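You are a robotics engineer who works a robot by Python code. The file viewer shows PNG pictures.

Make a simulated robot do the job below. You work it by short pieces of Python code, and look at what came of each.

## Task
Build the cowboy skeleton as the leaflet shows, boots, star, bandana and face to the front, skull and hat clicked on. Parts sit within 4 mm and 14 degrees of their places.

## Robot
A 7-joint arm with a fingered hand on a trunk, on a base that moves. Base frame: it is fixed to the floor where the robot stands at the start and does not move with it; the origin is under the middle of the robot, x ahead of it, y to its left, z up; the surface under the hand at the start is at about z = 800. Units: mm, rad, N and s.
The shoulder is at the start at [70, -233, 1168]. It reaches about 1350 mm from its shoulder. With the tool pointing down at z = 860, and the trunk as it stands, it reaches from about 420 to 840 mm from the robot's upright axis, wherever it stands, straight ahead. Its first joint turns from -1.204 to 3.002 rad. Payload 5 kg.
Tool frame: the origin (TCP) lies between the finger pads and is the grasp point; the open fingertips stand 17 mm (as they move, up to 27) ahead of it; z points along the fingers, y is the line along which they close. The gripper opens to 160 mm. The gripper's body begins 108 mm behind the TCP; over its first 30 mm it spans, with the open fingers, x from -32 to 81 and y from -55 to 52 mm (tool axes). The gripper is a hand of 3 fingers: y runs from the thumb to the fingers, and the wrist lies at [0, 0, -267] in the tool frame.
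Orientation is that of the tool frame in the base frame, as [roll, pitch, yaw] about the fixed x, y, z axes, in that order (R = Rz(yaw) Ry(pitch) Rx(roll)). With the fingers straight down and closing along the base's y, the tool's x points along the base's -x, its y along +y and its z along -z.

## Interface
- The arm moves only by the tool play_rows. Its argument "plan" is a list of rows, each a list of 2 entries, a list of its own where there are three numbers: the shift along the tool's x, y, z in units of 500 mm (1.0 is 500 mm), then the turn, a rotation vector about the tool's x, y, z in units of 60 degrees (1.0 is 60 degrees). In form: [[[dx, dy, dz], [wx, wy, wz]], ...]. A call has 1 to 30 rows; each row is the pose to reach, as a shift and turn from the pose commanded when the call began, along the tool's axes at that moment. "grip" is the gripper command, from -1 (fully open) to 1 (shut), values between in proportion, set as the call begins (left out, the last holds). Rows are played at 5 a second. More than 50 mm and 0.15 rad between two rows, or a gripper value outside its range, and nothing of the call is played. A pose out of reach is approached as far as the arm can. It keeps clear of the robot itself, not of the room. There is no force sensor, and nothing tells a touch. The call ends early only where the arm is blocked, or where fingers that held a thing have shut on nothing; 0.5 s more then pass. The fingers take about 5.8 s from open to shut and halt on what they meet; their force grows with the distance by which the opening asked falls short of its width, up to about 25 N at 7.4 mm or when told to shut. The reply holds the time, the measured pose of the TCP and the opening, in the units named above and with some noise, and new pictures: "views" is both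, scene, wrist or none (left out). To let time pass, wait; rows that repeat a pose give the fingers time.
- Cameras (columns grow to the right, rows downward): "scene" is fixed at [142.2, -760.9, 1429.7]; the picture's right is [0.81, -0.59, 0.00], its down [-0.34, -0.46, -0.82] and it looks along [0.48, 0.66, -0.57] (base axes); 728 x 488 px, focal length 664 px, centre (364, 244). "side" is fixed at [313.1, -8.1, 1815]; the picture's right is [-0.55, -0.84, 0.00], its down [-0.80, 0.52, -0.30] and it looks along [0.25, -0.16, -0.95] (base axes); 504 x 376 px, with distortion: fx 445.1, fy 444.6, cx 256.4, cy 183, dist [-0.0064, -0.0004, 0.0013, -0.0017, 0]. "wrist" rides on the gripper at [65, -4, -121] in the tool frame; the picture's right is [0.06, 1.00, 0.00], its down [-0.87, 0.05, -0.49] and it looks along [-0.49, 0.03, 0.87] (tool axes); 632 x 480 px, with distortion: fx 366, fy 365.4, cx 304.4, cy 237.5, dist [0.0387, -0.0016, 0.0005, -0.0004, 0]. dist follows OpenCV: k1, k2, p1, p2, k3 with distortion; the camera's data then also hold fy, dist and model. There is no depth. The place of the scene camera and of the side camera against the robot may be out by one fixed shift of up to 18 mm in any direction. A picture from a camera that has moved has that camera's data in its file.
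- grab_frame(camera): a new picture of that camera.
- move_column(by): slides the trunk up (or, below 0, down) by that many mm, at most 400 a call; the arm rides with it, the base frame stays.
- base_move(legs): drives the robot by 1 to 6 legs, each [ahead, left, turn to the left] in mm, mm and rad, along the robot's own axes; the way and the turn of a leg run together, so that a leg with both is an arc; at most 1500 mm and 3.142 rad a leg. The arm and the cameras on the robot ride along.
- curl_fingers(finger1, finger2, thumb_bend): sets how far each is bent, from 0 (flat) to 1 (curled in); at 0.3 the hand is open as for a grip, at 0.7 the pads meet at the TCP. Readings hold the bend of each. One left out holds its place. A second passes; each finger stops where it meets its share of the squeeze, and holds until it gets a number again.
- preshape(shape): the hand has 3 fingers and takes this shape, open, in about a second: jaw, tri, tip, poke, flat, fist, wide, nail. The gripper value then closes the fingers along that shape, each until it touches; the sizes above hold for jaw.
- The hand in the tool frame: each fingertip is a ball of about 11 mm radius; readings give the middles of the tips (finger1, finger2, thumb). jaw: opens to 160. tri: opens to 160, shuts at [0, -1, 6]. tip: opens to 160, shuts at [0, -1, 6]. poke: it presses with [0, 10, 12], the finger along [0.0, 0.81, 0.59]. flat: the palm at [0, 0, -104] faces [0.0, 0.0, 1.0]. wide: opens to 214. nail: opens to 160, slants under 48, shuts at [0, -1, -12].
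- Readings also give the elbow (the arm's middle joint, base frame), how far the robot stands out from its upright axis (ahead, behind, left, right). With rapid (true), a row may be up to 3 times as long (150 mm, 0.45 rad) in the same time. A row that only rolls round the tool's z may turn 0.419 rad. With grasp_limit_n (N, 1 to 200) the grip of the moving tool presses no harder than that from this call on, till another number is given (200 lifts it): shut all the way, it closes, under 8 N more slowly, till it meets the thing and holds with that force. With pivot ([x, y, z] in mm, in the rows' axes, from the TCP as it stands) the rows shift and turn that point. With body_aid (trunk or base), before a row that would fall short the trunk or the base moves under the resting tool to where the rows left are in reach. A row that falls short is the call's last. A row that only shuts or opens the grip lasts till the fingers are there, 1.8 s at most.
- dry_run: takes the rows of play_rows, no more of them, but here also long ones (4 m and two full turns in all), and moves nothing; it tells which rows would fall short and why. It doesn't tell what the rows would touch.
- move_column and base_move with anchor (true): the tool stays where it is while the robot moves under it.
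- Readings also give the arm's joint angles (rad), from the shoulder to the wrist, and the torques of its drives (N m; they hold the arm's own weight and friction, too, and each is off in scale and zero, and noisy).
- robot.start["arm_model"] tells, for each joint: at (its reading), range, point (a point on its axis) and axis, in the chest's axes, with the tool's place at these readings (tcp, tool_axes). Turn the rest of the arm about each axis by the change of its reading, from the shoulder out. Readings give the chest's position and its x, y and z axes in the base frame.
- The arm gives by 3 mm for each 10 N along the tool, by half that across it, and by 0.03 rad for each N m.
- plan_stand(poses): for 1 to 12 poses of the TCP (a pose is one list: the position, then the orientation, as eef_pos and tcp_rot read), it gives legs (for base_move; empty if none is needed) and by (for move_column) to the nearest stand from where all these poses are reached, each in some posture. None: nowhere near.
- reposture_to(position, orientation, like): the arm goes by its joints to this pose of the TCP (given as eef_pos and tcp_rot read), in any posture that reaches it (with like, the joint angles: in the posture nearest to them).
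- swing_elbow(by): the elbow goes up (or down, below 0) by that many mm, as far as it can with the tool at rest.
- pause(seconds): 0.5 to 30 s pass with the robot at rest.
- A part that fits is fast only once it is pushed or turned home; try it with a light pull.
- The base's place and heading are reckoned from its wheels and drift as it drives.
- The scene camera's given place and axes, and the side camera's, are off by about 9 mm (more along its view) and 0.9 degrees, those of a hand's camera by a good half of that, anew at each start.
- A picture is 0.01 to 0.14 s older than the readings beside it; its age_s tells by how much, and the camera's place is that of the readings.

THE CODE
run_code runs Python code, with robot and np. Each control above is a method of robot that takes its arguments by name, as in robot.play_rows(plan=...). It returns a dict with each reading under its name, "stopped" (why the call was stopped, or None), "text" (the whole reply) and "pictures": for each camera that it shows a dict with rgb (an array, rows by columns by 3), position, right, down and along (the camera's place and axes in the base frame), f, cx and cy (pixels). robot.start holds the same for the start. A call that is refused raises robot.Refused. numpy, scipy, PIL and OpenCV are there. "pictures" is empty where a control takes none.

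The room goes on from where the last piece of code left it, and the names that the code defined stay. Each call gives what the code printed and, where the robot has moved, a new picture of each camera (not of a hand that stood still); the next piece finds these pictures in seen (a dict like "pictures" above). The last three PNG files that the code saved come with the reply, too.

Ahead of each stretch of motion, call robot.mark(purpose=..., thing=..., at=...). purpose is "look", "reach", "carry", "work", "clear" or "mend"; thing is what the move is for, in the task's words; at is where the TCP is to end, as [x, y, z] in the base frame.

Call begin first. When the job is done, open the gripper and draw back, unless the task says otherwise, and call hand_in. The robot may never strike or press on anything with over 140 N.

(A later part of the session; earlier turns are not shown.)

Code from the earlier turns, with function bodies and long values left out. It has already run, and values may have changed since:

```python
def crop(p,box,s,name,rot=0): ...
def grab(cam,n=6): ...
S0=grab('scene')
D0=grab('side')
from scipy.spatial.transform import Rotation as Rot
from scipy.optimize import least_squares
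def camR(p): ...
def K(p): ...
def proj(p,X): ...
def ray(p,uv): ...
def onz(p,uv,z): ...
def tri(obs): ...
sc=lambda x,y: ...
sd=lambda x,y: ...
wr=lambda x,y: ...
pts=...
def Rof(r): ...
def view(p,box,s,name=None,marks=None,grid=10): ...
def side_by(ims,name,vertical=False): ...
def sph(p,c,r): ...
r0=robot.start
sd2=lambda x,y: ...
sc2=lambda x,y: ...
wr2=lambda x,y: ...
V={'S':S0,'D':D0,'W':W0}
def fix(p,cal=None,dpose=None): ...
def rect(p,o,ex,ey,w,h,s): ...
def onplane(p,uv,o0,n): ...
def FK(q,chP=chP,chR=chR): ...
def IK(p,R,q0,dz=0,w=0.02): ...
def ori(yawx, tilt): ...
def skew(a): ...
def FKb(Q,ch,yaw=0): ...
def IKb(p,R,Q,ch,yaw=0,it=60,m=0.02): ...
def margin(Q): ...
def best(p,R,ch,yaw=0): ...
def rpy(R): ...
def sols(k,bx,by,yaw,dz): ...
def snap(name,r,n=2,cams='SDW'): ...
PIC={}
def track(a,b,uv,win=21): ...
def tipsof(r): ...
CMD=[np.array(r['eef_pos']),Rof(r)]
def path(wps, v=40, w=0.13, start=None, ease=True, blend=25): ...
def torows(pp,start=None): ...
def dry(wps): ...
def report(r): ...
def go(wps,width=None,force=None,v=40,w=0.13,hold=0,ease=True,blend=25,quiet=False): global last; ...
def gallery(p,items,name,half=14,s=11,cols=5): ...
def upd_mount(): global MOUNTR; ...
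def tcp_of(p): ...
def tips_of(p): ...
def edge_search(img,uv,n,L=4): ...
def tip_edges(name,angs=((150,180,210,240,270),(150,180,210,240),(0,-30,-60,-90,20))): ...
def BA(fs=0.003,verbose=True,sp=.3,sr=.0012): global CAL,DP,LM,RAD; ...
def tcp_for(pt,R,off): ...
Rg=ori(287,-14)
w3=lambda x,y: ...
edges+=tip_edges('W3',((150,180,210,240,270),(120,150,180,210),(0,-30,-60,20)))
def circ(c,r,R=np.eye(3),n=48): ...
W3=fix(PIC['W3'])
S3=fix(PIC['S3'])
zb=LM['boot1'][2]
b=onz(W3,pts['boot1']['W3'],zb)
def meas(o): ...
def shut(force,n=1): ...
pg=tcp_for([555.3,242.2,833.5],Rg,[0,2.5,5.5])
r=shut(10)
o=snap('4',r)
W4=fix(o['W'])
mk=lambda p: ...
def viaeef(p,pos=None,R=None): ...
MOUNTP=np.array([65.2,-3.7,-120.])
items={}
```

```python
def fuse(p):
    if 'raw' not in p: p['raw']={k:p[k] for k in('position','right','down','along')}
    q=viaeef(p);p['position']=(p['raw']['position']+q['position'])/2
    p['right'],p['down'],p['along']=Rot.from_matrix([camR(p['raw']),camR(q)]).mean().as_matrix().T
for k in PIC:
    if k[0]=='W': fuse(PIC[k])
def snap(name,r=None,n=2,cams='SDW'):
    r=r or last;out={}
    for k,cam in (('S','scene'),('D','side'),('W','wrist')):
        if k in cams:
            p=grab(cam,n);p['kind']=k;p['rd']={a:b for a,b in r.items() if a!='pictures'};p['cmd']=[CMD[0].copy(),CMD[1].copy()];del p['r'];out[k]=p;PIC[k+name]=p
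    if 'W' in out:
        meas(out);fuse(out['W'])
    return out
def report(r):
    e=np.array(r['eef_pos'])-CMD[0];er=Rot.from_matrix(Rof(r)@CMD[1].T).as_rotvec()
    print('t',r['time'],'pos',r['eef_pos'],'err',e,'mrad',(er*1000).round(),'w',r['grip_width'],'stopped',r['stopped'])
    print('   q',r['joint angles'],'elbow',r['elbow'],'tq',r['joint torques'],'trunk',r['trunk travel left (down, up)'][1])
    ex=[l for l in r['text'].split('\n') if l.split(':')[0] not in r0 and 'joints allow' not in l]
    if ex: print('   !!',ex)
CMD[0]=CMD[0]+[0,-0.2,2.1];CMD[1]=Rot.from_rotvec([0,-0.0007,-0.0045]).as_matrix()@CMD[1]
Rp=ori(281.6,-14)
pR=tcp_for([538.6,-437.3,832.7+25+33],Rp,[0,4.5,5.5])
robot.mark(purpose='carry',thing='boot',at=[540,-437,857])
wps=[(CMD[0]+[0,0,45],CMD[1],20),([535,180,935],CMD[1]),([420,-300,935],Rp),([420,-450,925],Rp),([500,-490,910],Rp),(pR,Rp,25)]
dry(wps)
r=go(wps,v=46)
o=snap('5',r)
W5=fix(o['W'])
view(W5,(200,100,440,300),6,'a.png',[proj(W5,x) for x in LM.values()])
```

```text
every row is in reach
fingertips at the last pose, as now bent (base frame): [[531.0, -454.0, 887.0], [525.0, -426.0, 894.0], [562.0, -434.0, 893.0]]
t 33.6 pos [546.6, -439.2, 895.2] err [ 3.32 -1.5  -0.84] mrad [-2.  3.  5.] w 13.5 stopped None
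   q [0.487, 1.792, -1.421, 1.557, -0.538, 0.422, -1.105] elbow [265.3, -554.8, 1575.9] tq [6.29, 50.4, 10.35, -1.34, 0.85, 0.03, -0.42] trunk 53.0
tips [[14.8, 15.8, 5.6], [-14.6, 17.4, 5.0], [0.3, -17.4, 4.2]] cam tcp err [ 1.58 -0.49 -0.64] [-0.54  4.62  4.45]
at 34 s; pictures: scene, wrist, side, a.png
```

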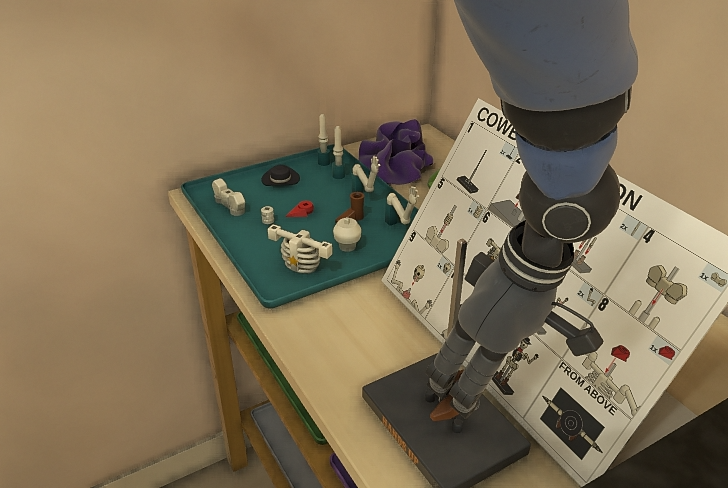

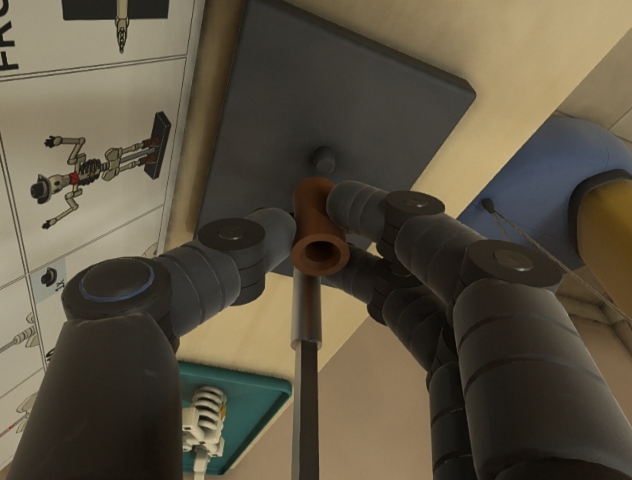

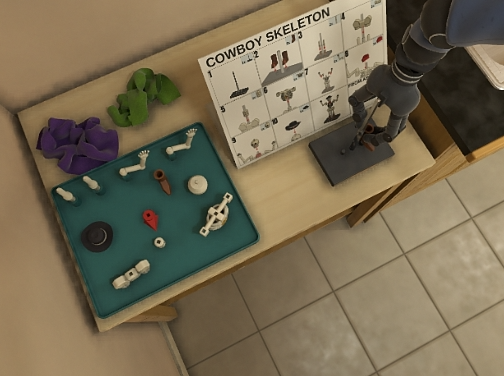

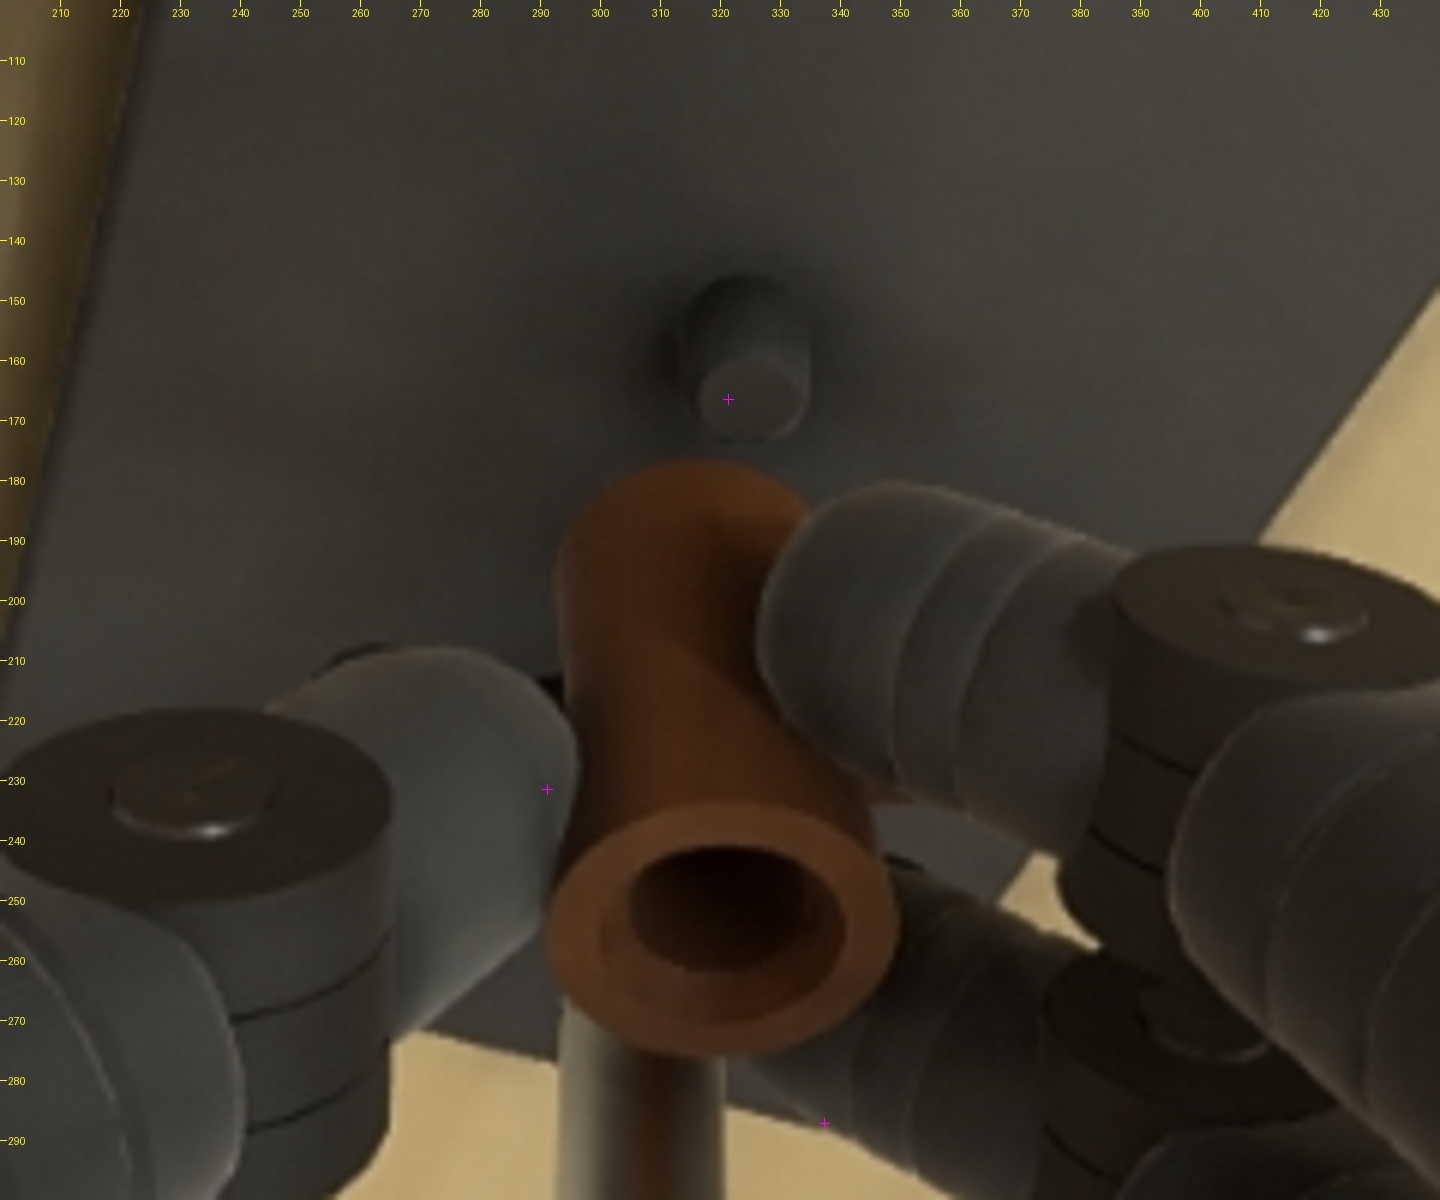

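```python
def bright(p,g=0.6):
    q=dict(p);q['rgb']=(255*(p['rgb']/255.)**g).astype(np.uint8);return q
S5=fix(PIC['S5'])
side_by([view(bright(S5),(415,360,495,445),10,None,[sph(S5,t,RAD[i//2]) for i,t in enumerate(tips_of(PIC['W5']))]+[proj(S5,LM['pegR'])]),view(bright(W5),(270,280,350,365),10,None,[proj(W5,LM['collar'])])],'a.png')
side_by([view(bright(W5),(450,70,490,110),12,None),view(bright(S0),(450,230,480,260),16,None,[pts['rodtop']['S']],grid=5),view(bright(PIC['W1']),(40,85,75,120),14,None,[pts['rodtop']['W1']],grid=5)],'b.png')
t,R=tcp_of(PIC['W5'])
for uv in [(603,338),(578,357),(565,338),(585,318)]: print(R.T@(onplane(S5,uv,t,R[:,1])-t))
crop(PIC['W5'],(10,100,190,240),7,'c.png',-90)
```

```text
[  83.44   -0.   -165.82]
[  75.92   -0.   -129.44]
[  57.62   -0.   -138.53]
[  62.19   -0.   -172.07]
at 34 s; pictures: a.png, b.png, c.png
```

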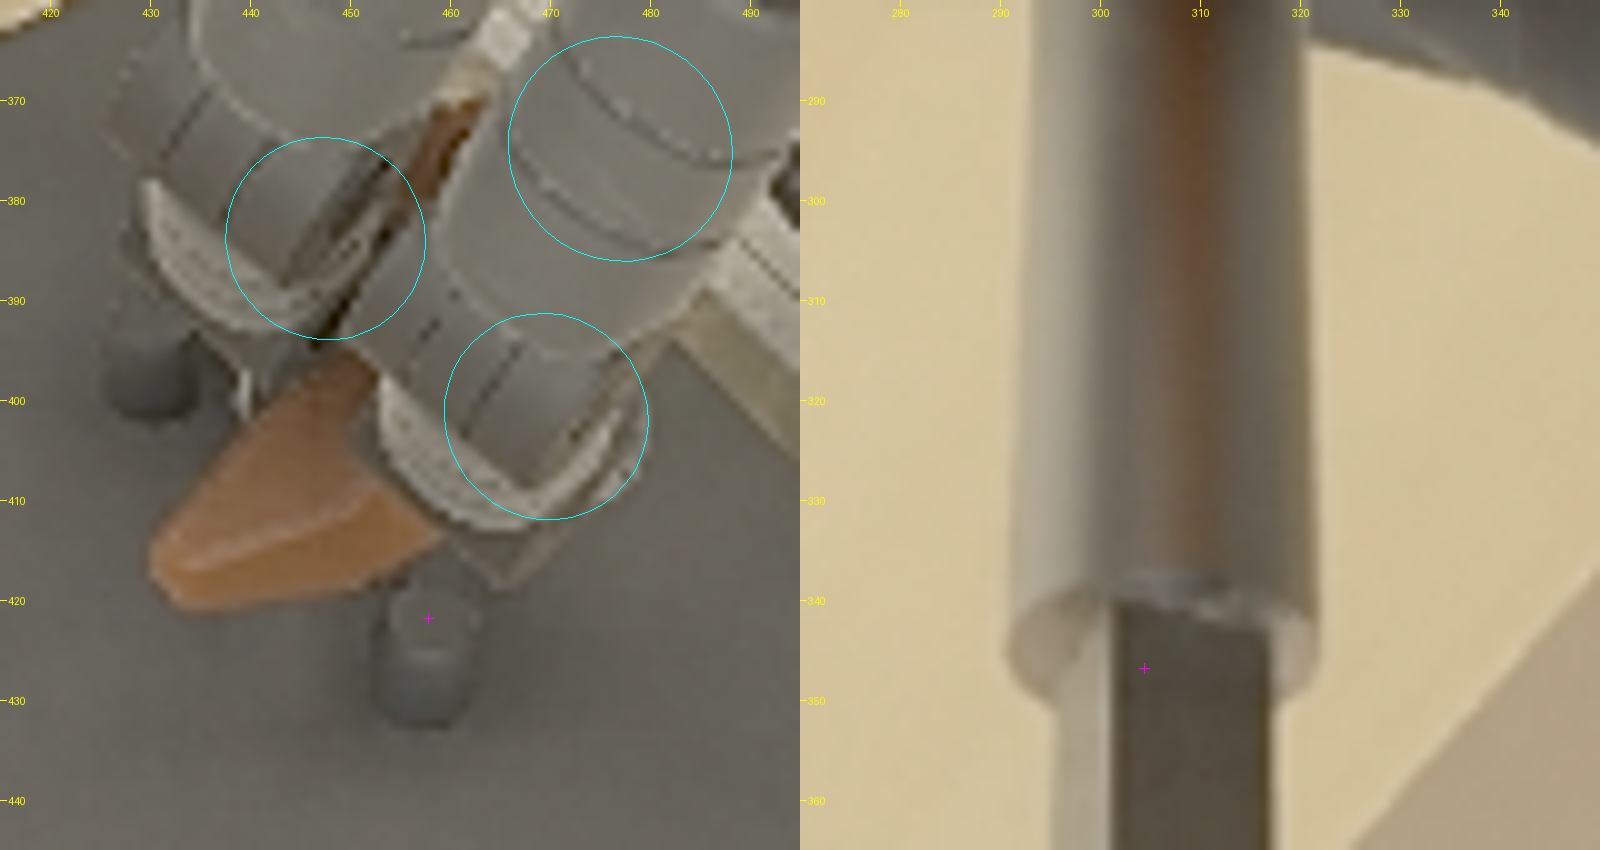

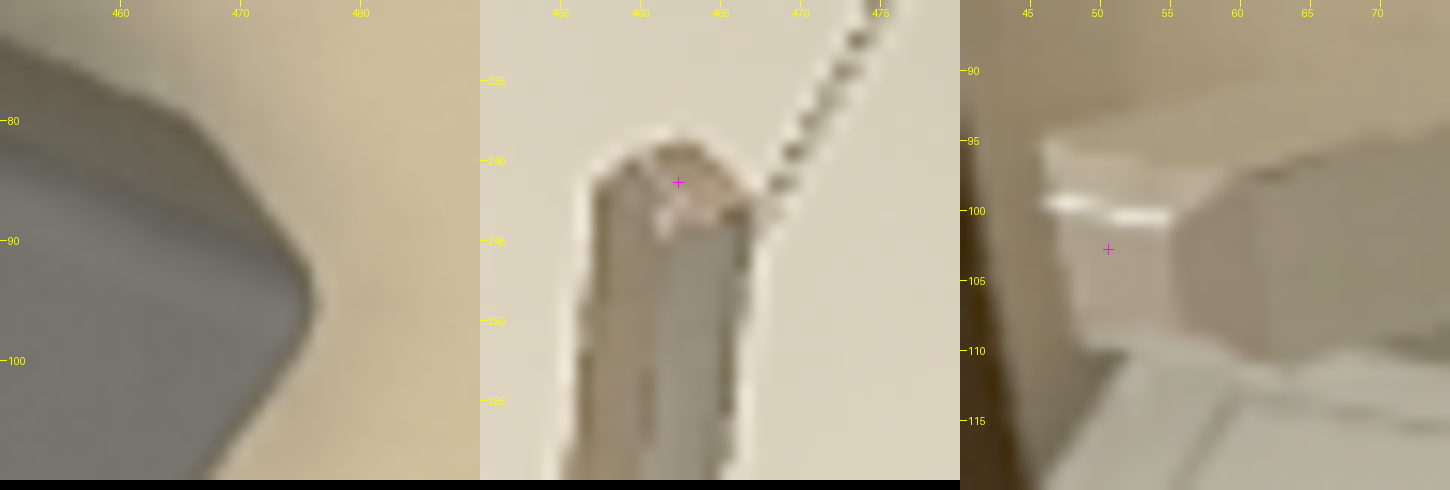

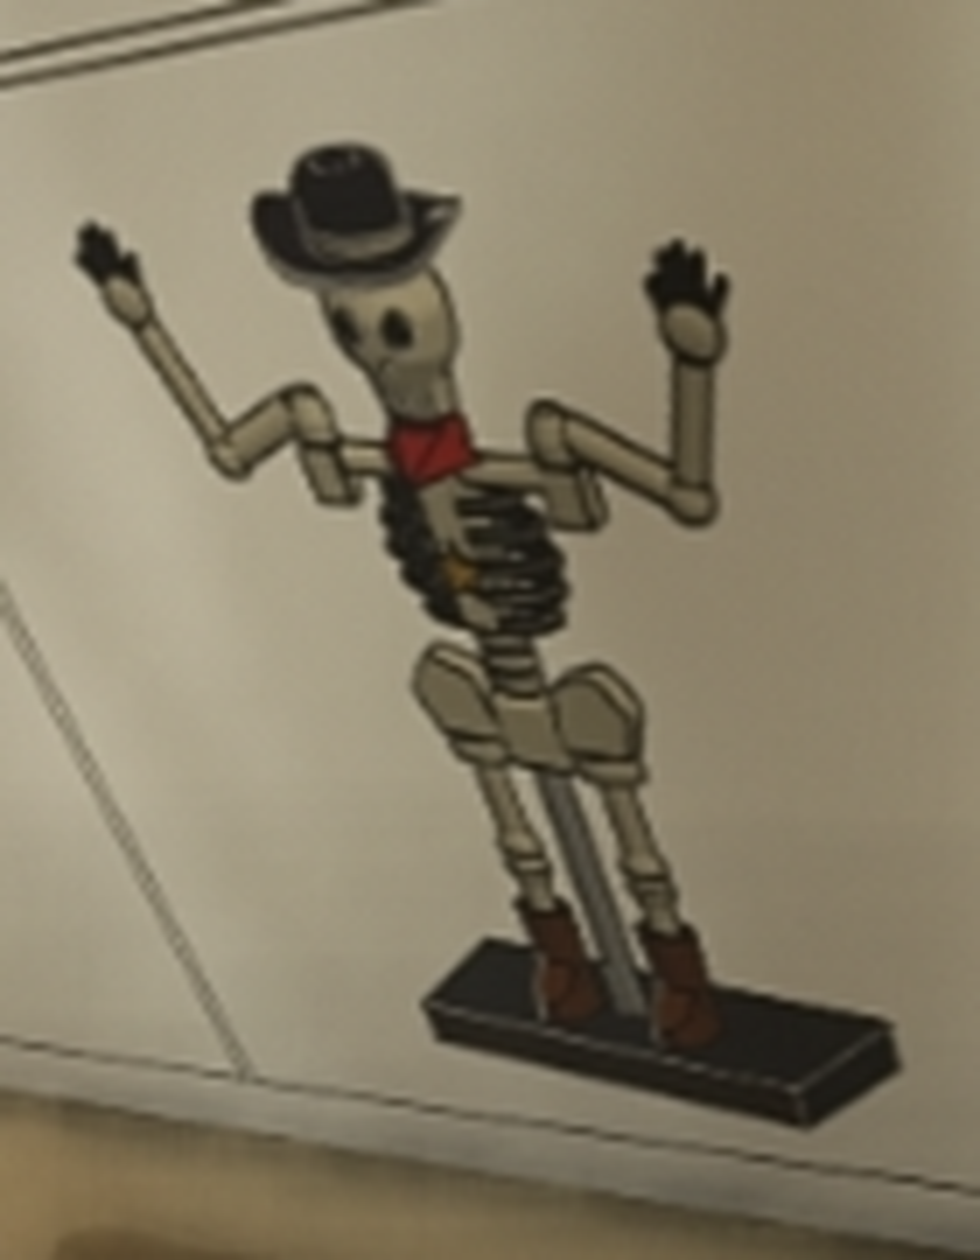

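```python
V['W5']=PIC['W5'];V['W4']=PIC['W4']
pts['pelvis']['W4']=(398.4,66.4)
pts['pegR']['W5']=(324.7,166.6);pts['collar']['W5']=(306.2,345.0);pts['rodtop']['W1']=(51.6,104.8);pts['rodtop']['S']=(462.3,241.0)
BA(sp=0.6,sr=0.002,verbose=False)
print({k:LM[k] for k in('pegR','pegL','collar','rodtop','boot1','boot2','cBL','cFL','cBR')})
def axR(a,b): return Rot.from_rotvec([a,b,0]).as_matrix()
def polydist(C,e):
    d=C[1:]-C[:-1];t=np.clip(((e-C[:-1])*d).sum(1)/((d*d).sum(1)+1e-12),0,1);q=C[:-1]+t[:,None]*d
    i=np.argmin(((q-e)**2).sum(1));v=e-q[i];return np.linalg.norm(v)*np.sign(d[i,0]*v[1]-d[i,1]*v[0])
def fitc(model,x0,sig,Ls=(4,2.5,1.5),gmin=3,extra=None):
    # model(x) -> list of (camera, 3D polyline, sampling): sampling = image-normal angles for circles, or ('t', fractions) for lines
    x=np.array(x0,float)
    for L in Ls:
        E=[]
        for j,(p,C3,sm) in enumerate(model(x)):
            C=proj(p,C3);img=p.get('b')
            if img is None: img=p['b']=bright(p)['rgb']
            if len(sm) and isinstance(sm[0],str):
                d=C[-1]-C[0];n=np.array([-d[1],d[0]])/np.linalg.norm(d);S_=[(proj(p,C3[0]+(C3[-1]-C3[0])*f),n) for f in sm[1]]
            else:
                S_=[]
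                for a in sm:
                    n=np.array([np.cos(np.radians(a)),np.sin(np.radians(a))]);S_.append((C[np.argmax(C@n)],n))
            for uv,n in S_:
                e,gm=edge_search(img,uv,n,L)
                if gm>gmin: E.append((j,e))
        def res(y):
            Cs=[proj(p,C3) for p,C3,_ in model(y)]
            return np.concatenate([[polydist(Cs[j],e)/0.35 for j,e in E],(y-x0)/np.array(sig),extra(y) if extra else []])
        s=least_squares(res,x,loss='soft_l1',x_scale=np.array(sig,float));x=s.x
    sd_=np.sqrt(np.diag(np.linalg.inv(s.jac.T@s.jac)))
    print('fit',x.round(3).tolist(),'\n sd',sd_.round(3).tolist(),'n',len(E),'rms px',(np.sqrt(np.mean(s.fun[:len(E)]**2))*.35).round(2))
    M=model(x)
    return x,lambda cam:[proj(p,C3) for p,C3,_ in M if p is cam]+[e for j,e in E if M[j][0] is cam]
W3=fix(PIC['W3'],None,DP['W3']);W5=fix(PIC['W5'],None,DP['W5'])
A=lambda a,b,s=15:list(range(a,b+1,s))
def bootm(p,c,R,sh,botarc):
    rt,rc,ri,hc,rb,H=sh;u=R[:,2]
    return [(p,circ(c,rt,R,90),A(0,345)),(p,circ(c,rc,R,90),A(200,380)),(p,circ(c-u*hc,ri,R,90),A(20,180)),(p,circ(c-u*H,rb,R,90),botarc)]
x,mk3=fitc(lambda x:bootm(W3,x[:3],np.eye(3),x[3:],A(185,335,10)),np.r_[LM['boot1'],11.85,8.35,6.05,2.5,11,44],[2,2,.01,.5,.5,.5,1,.5,2])
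BSH=x[3:]
c0=onplane(W5,(320.3,254.5),tcp_of(PIC['W5'])[0]+[0,0,6],[0,0,1]);print(c0)
xb,mk5=fitc(lambda x:bootm(W5,x[:3],axR(*x[3:5]),BSH,A(185,315,10)),np.r_[c0,0,-0.03],[3,3,3,.1,.1])
xp,mkp=fitc(lambda x:[(W5,circ(x[:3],x[3]),A(0,345)),(W5,circ(x[:3]-[0,0,x[5]],x[4]),A(200,340)),(W5,circ(x[:3]-[0,0,2],x[4]),[-10,0,10,170,180,190])],np.r_[LM['pegR'],4.3,6,13],[2,2,.01,.5,.5,2],Ls=(2,1.5),gmin=1.5)
side_by([view(bright(W3),(280,120,350,220),9,None,mk3(W3)),view(bright(W5),(275,135,365,285),8,None,mk5(W5)+mkp(W5))],'a.png')
t,R=tcp_of(PIC['W5']);print('top in tool',R.T@(xb[:3]-t),'bottom',xb[:3]-axR(*xb[3:5])[:,2]*BSH[5], 'grip lvl in tool',R.T@(xb[:3]-axR(*xb[3:5])[:,2]*11-t))
```

```text
cost 39.1378342618809 135 rad [10.62 12.11]
[[ 18.69  -0.81   0.91  -0.69   0.36  -0.19   0.1 ]
 [ -7.47 -13.52   9.9   -0.23  -0.36  -0.84   0.02]
 [ -2.    -5.65 -16.17  -0.44  -0.21  -0.2   -0.05]]
sd [0.6  0.58 0.91 0.16 0.13 0.12 0.26]
W1 [ 0.37  0.53  0.22 -0.39 -1.71 -1.04]
W2 [ 0.24 -0.16  0.14  0.56  1.11  0.67]
W3 [-0.24 -0.06 -0.4  -0.42  0.17  0.21]
W5 [ 0.11  0.11  0.14  0.52 -0.98  0.05]
W4 [ 0.52 -0.38 -0.25 -0.57 -0.75  0.  ]
{'pegR': array([ 537.62, -437.65,  832.64]), 'pegL': array([ 542.13, -385.98,  832.53]), 'collar': array([ 539.28, -411.25,  926.31]), 'rodtop': array([ 540.38, -411.23, 1066.23]), 'boot1': array([555.78, 241.86, 846.67]), 'boot2': array([718.36,   7.5 , 847.16]), 'cBL': array([ 605.83, -332.76,  818.91]), 'cFL': array([ 488.41, -322.56,  817.49]), 'cBR': array([ 591.15, -501.31,  818.25])}
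fit [555.745, 241.999, 846.669, 11.953, 8.195, 5.822, 2.491, 11.463, 43.096] 
 sd [0.049, 0.07, 0.01, 0.051, 0.093, 0.153, 0.316, 0.169, 0.449] n 64 rms px 0.43
[ 541.49 -439.13  901.3 ]
fit [541.377, -438.726, 901.843, 0.071, -0.017] 
 sd [0.087, 0.223, 0.235, 0.002, 0.003] n 62 rms px 0.44
fit [537.012, -437.849, 832.643, 4.975, 5.232, 13.267] 
 sd [0.058, 0.105, 0.01, 0.062, 0.098, 0.375] n 40 rms px 0.8
top in tool [-2.42  4.29 -6.13] bottom [ 542.11 -435.69  858.86] grip lvl in tool [-0.47  3.9   4.69]
at 34 s; pictures: a.png
```

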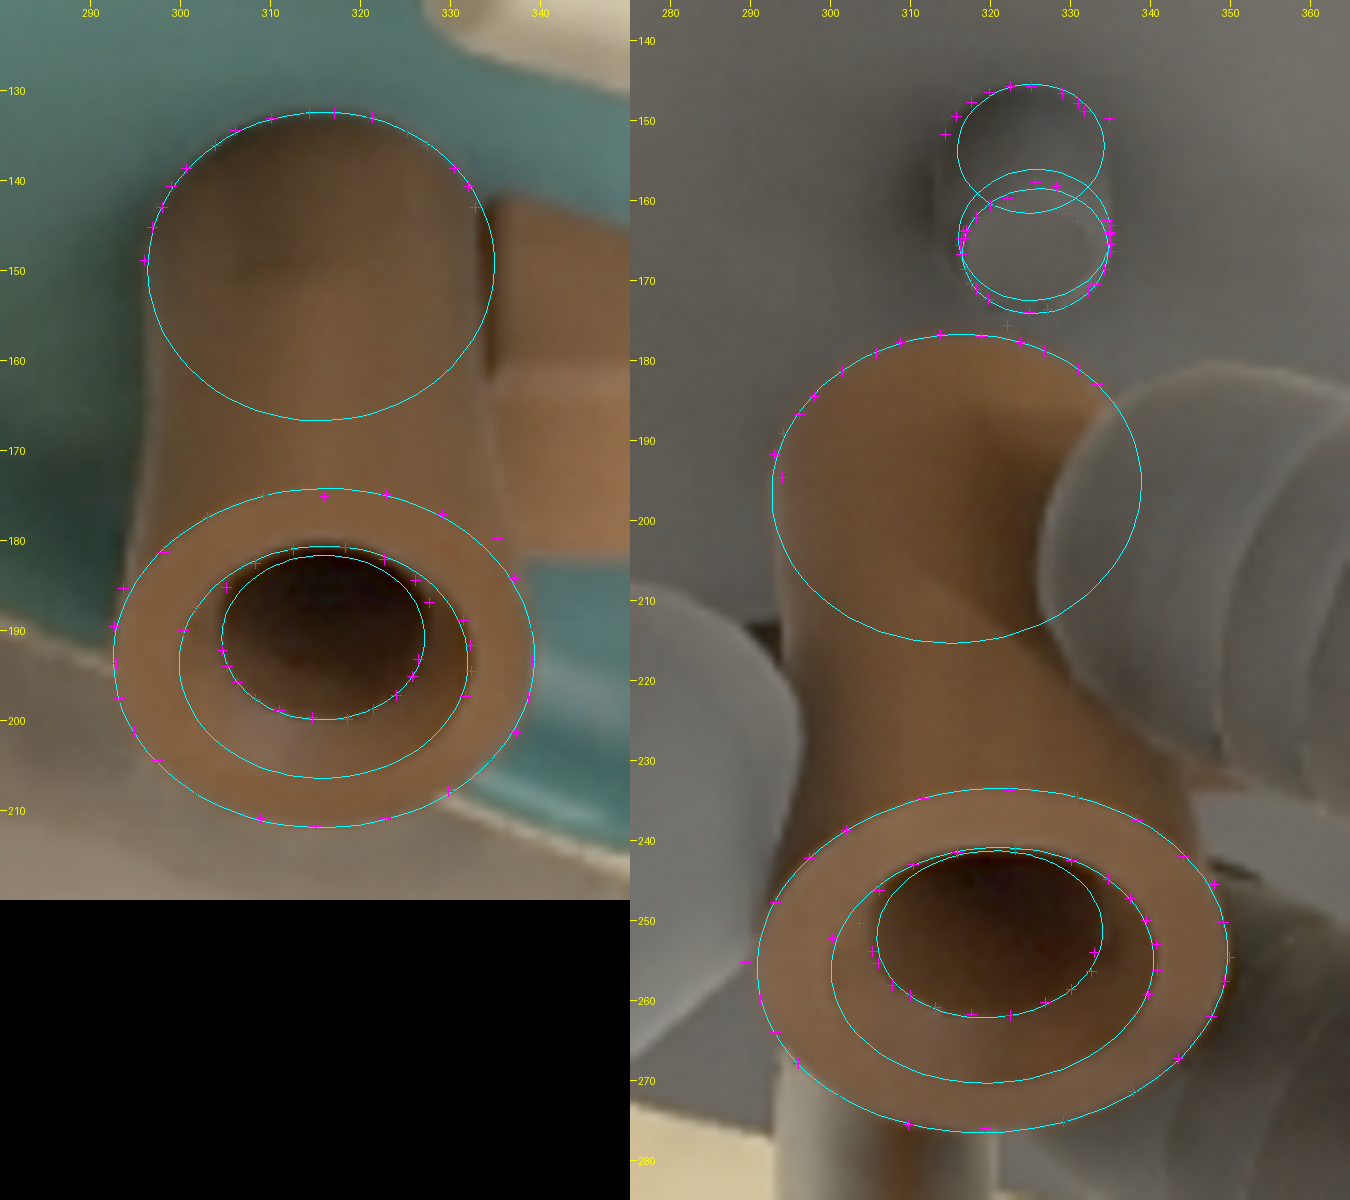

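```python
def relpose(c_now,R_now,c_new,R_new=np.eye(3),base=None):
    b=base or CMD;dR=R_new@R_now.T
    return np.array(c_new,float)+dR@(b[0]-c_now),dR@b[1]
Rb=axR(*xb[3:5]);bot=xb[:3]-Rb[:,2]*BSH[5]
p1,R1=relpose(bot,Rb,[537.6,-437.65,834.5])
r=go([(p1+[0,0,8],R1),(p1,R1)],v=8)
o=snap('6',r)
W6=fix(o['W']);S6=fix(o['S'])
side_by([view(bright(W6),(260,150,380,430),4,None,[proj(W6,circ(np.r_[LM['pegR'][:2],819],5.8)),proj(W6,circ(LM['collar'],6.5))]),view(bright(S6),(410,370,490,460),10,None)],'a.png')
```

```text
t 35.2 pos [543.0, -435.8, 871.3] err [ 3.6   1.24 -0.4 ] mrad [-1.  4.  6.] w 13.7 stopped None
   q [0.466, 1.752, -1.393, 1.55, -0.602, 0.346, -1.103] elbow [276.1, -545.9, 1560.4] tq [7.82, 50.34, 9.77, -1.26, 0.57, -0.03, -0.48] trunk 53.0
tips [[14.8, 15.8, 5.6], [-14.6, 17.4, 5.0], [0.3, -17.4, 4.2]] cam tcp err [ 2.51 -0.5   0.23] [-1.85  1.23  3.8 ]
at 35 s; pictures: scene, wrist, side, a.png
```

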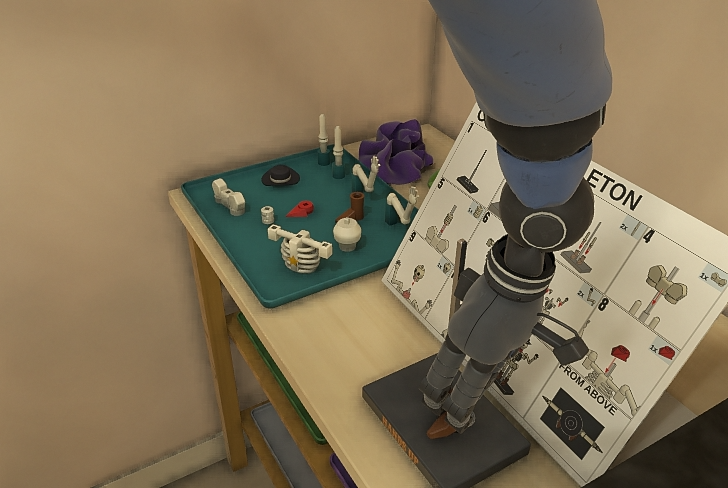

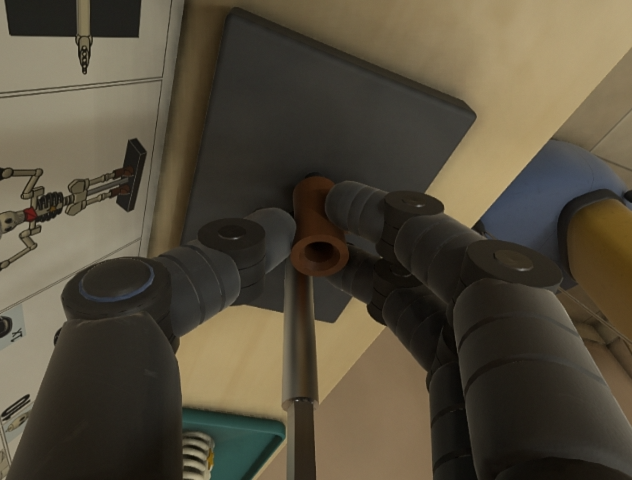

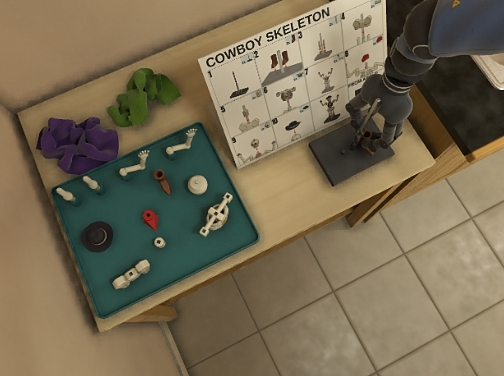

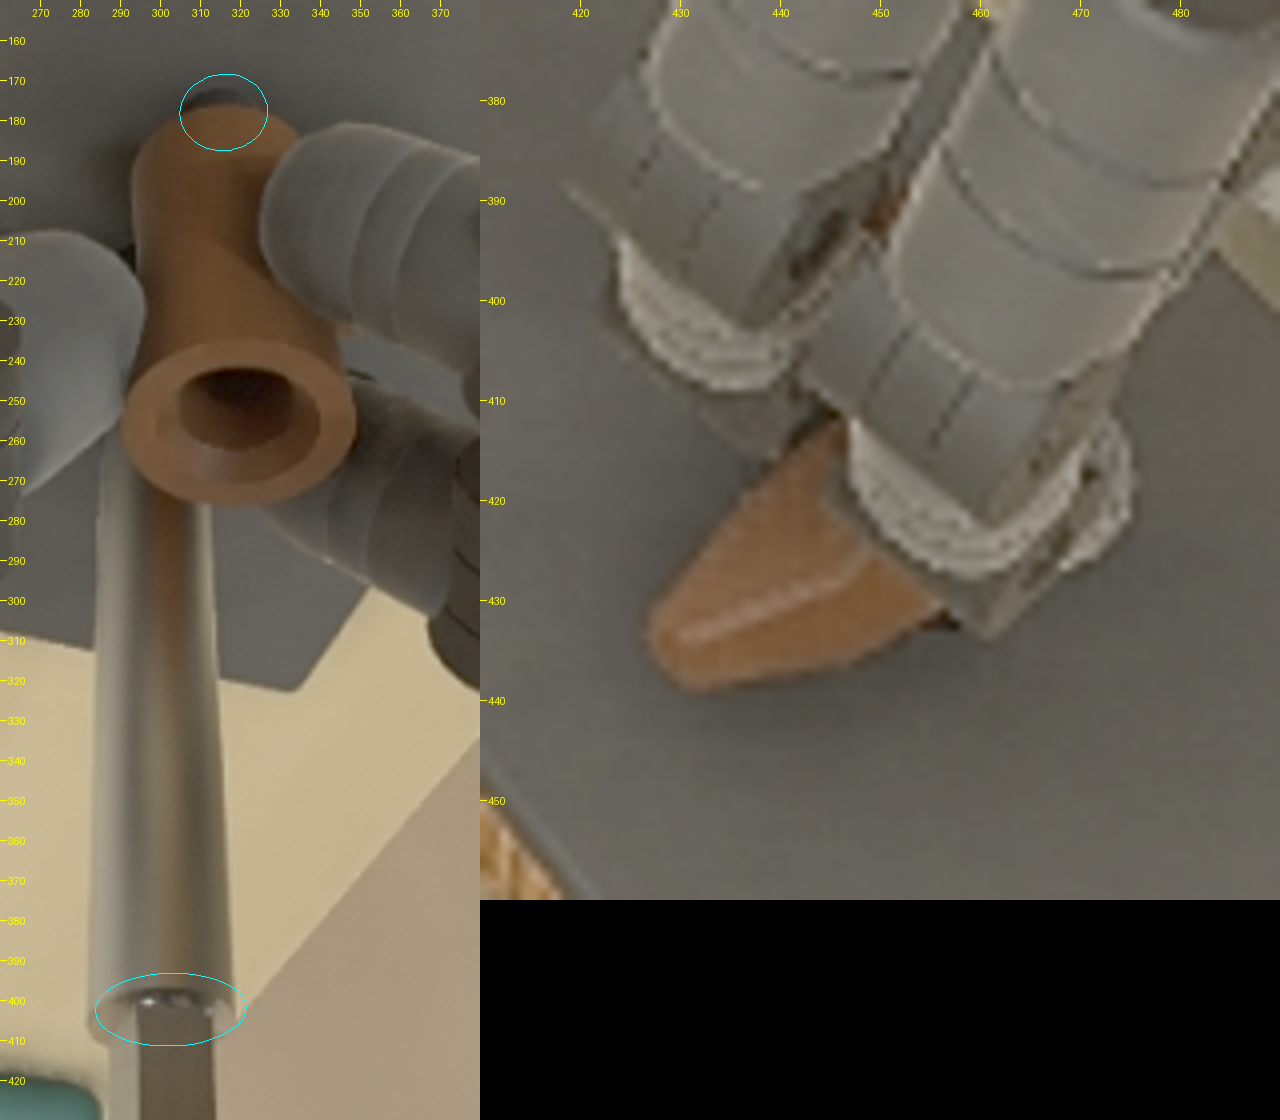

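```python
def moved(pref,cmd_ref,p,cmd):
    # camera pose of p predicted from a located picture and the commanded motion since
    dR=cmd[1]@cmd_ref[1].T;q=fix(p);q.pop('b',None)
    q['position']=cmd[0]+dR@(pref['position']-cmd_ref[0]);q['right'],q['down'],q['along']=(dR@camR(pref)).T;return q
W6=moved(W5,PIC['W5']['cmd'],PIC['W6'],PIC['W6']['cmd'])
print(proj(W6,LM['collar']),proj(W6,circ(np.r_[LM['pegR'][:2],819],5.8)).min(0))
r=go([(p1+[0,0,-16.5],R1)],v=4)
o=snap('7',r)
W7=moved(W5,PIC['W5']['cmd'],o['W'],CMD);S7=fix(o['S'])
xb7,mk=fitc(lambda x:bootm(W7,x[:3],axR(*x[3:5]),BSH,A(185,315,10)),np.r_[537.6,-437.65,861.5,0,0],[3,3,3,.1,.1])
side_by([view(bright(W7),(260,150,380,480),3.5,None,mk(W7)+[proj(W7,circ(LM['collar'],6.2))]),view(bright(S7),(410,370,490,470),10,None)],'a.png')
```

```text
[300.74 405.6 ] [303.59 170.79]
t 36.8 pos [540.9, -437.3, 857.5] err [ 1.5  -0.26  2.3 ] mrad [0. 0. 4.] w 14.1 stopped None
   q [0.457, 1.733, -1.401, 1.534, -0.583, 0.342, -1.103] elbow [282.0, -545.2, 1548.6] tq [5.53, 46.75, 7.55, -0.47, 0.06, 0.18, -0.46] trunk 53.0
tips [[15.0, 15.4, 4.9], [-14.6, 17.4, 5.0], [0.3, -17.4, 4.2]] cam tcp err [1.53 0.05 1.32] [-0.33 -0.2   4.25]
fit [537.82, -437.571, 861.694, 0.006, 0.0] 
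 sd [0.083, 0.2, 0.237, 0.002, 0.003] n 62 rms px 0.28
at 37 s; pictures: scene, wrist, side, a.png
```

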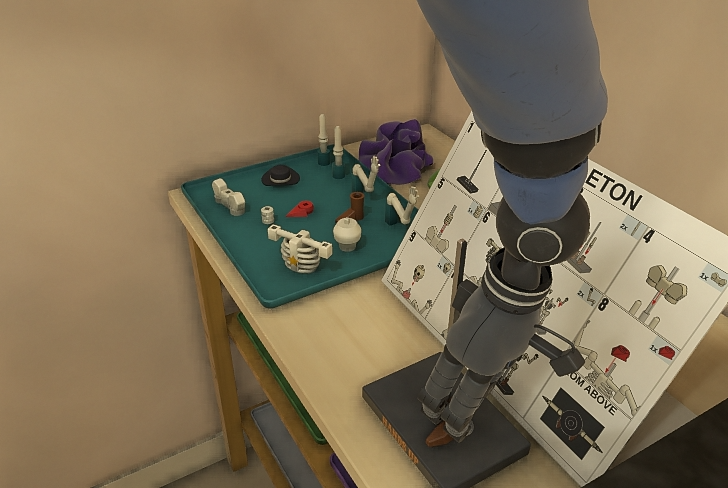

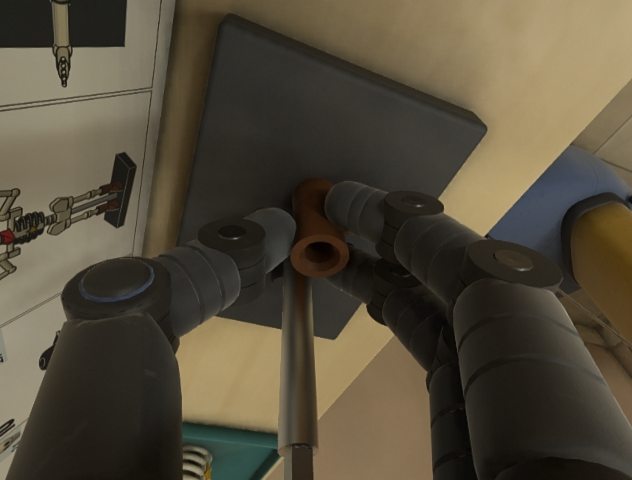

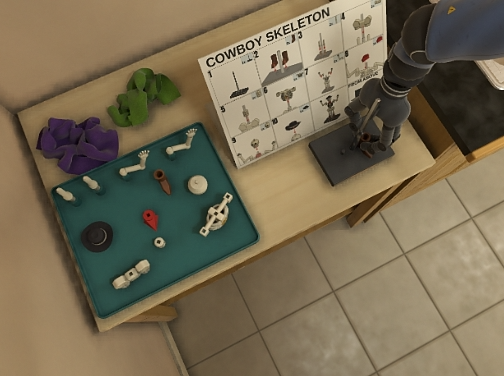

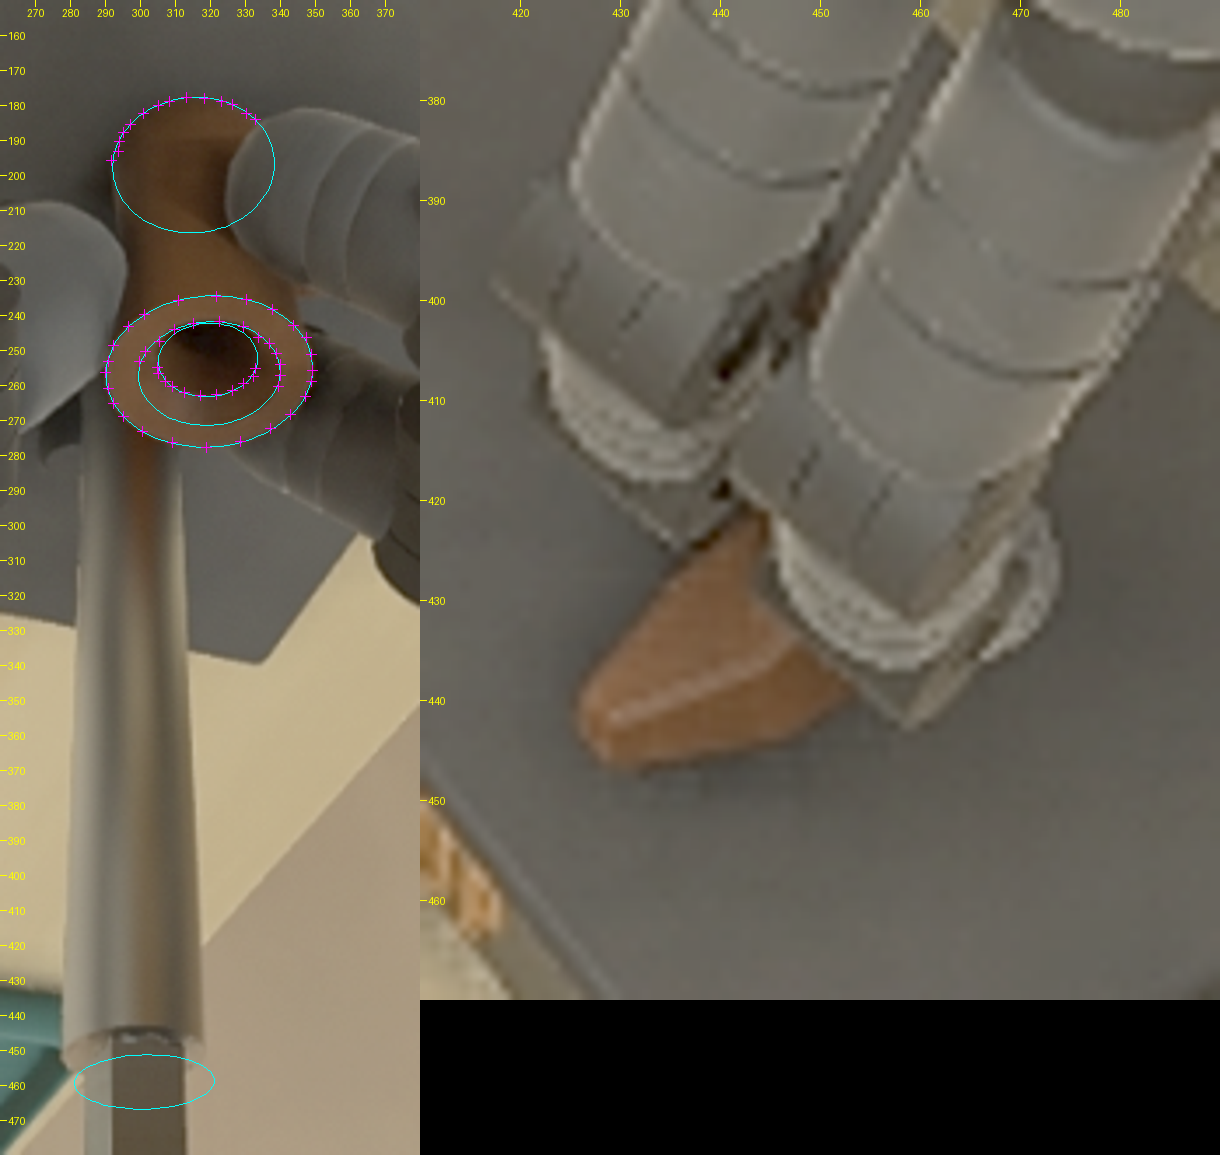

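```python
for nm,L in (('W2',[((475,207),30),((573,274),31),((171,230),15),((52,289),19)]),('W5',[((418,202),30),((515,261),31),((232,232),15),((115,279),19)])):
    p=fix(PIC[nm]);t,R=tcp_of(PIC[nm]);print(nm,PIC[nm]['rd']['fingertips'],[(R.T@(onplane(p,uv,t+R[:,0]*x,R[:,0])-t)).round(1) for uv,x in L])
S,D=fix(S0),fix(D0);W2=fix(PIC['W2'],None,DP['W2']);W1=fix(PIC['W1'],None,DP['W1'])
side_by([view(S,(345,150,425,230),10,None),view(D,(110,120,210,200),8,None)],'a.png')
side_by([view(W2,(25,175,165,265),7,None),view(W1,(425,235,490,290),9,None)],'b.png')
```

```text
W2 [[14.7, 40.6, 5.8], [-15.4, 40.2, 6.7], [0.1, -42.1, 4.1]] [array([ 30. ,  52.2, -21.1]), array([ 31. ,  59.4, -59.3]), array([ 15. , -48.5, -21.7]), array([ 19. , -63.6, -60.3])]
W5 [[14.8, 15.8, 5.6], [-14.6, 17.4, 5.0], [0.3, -17.4, 4.2]] [array([ 30. ,  33.8, -19.7]), array([ 31. ,  48. , -55.1]), array([ 15. , -28.1, -20.6]), array([ 19. , -51.3, -55.3])]
at 37 s; pictures: a.png, b.png
```

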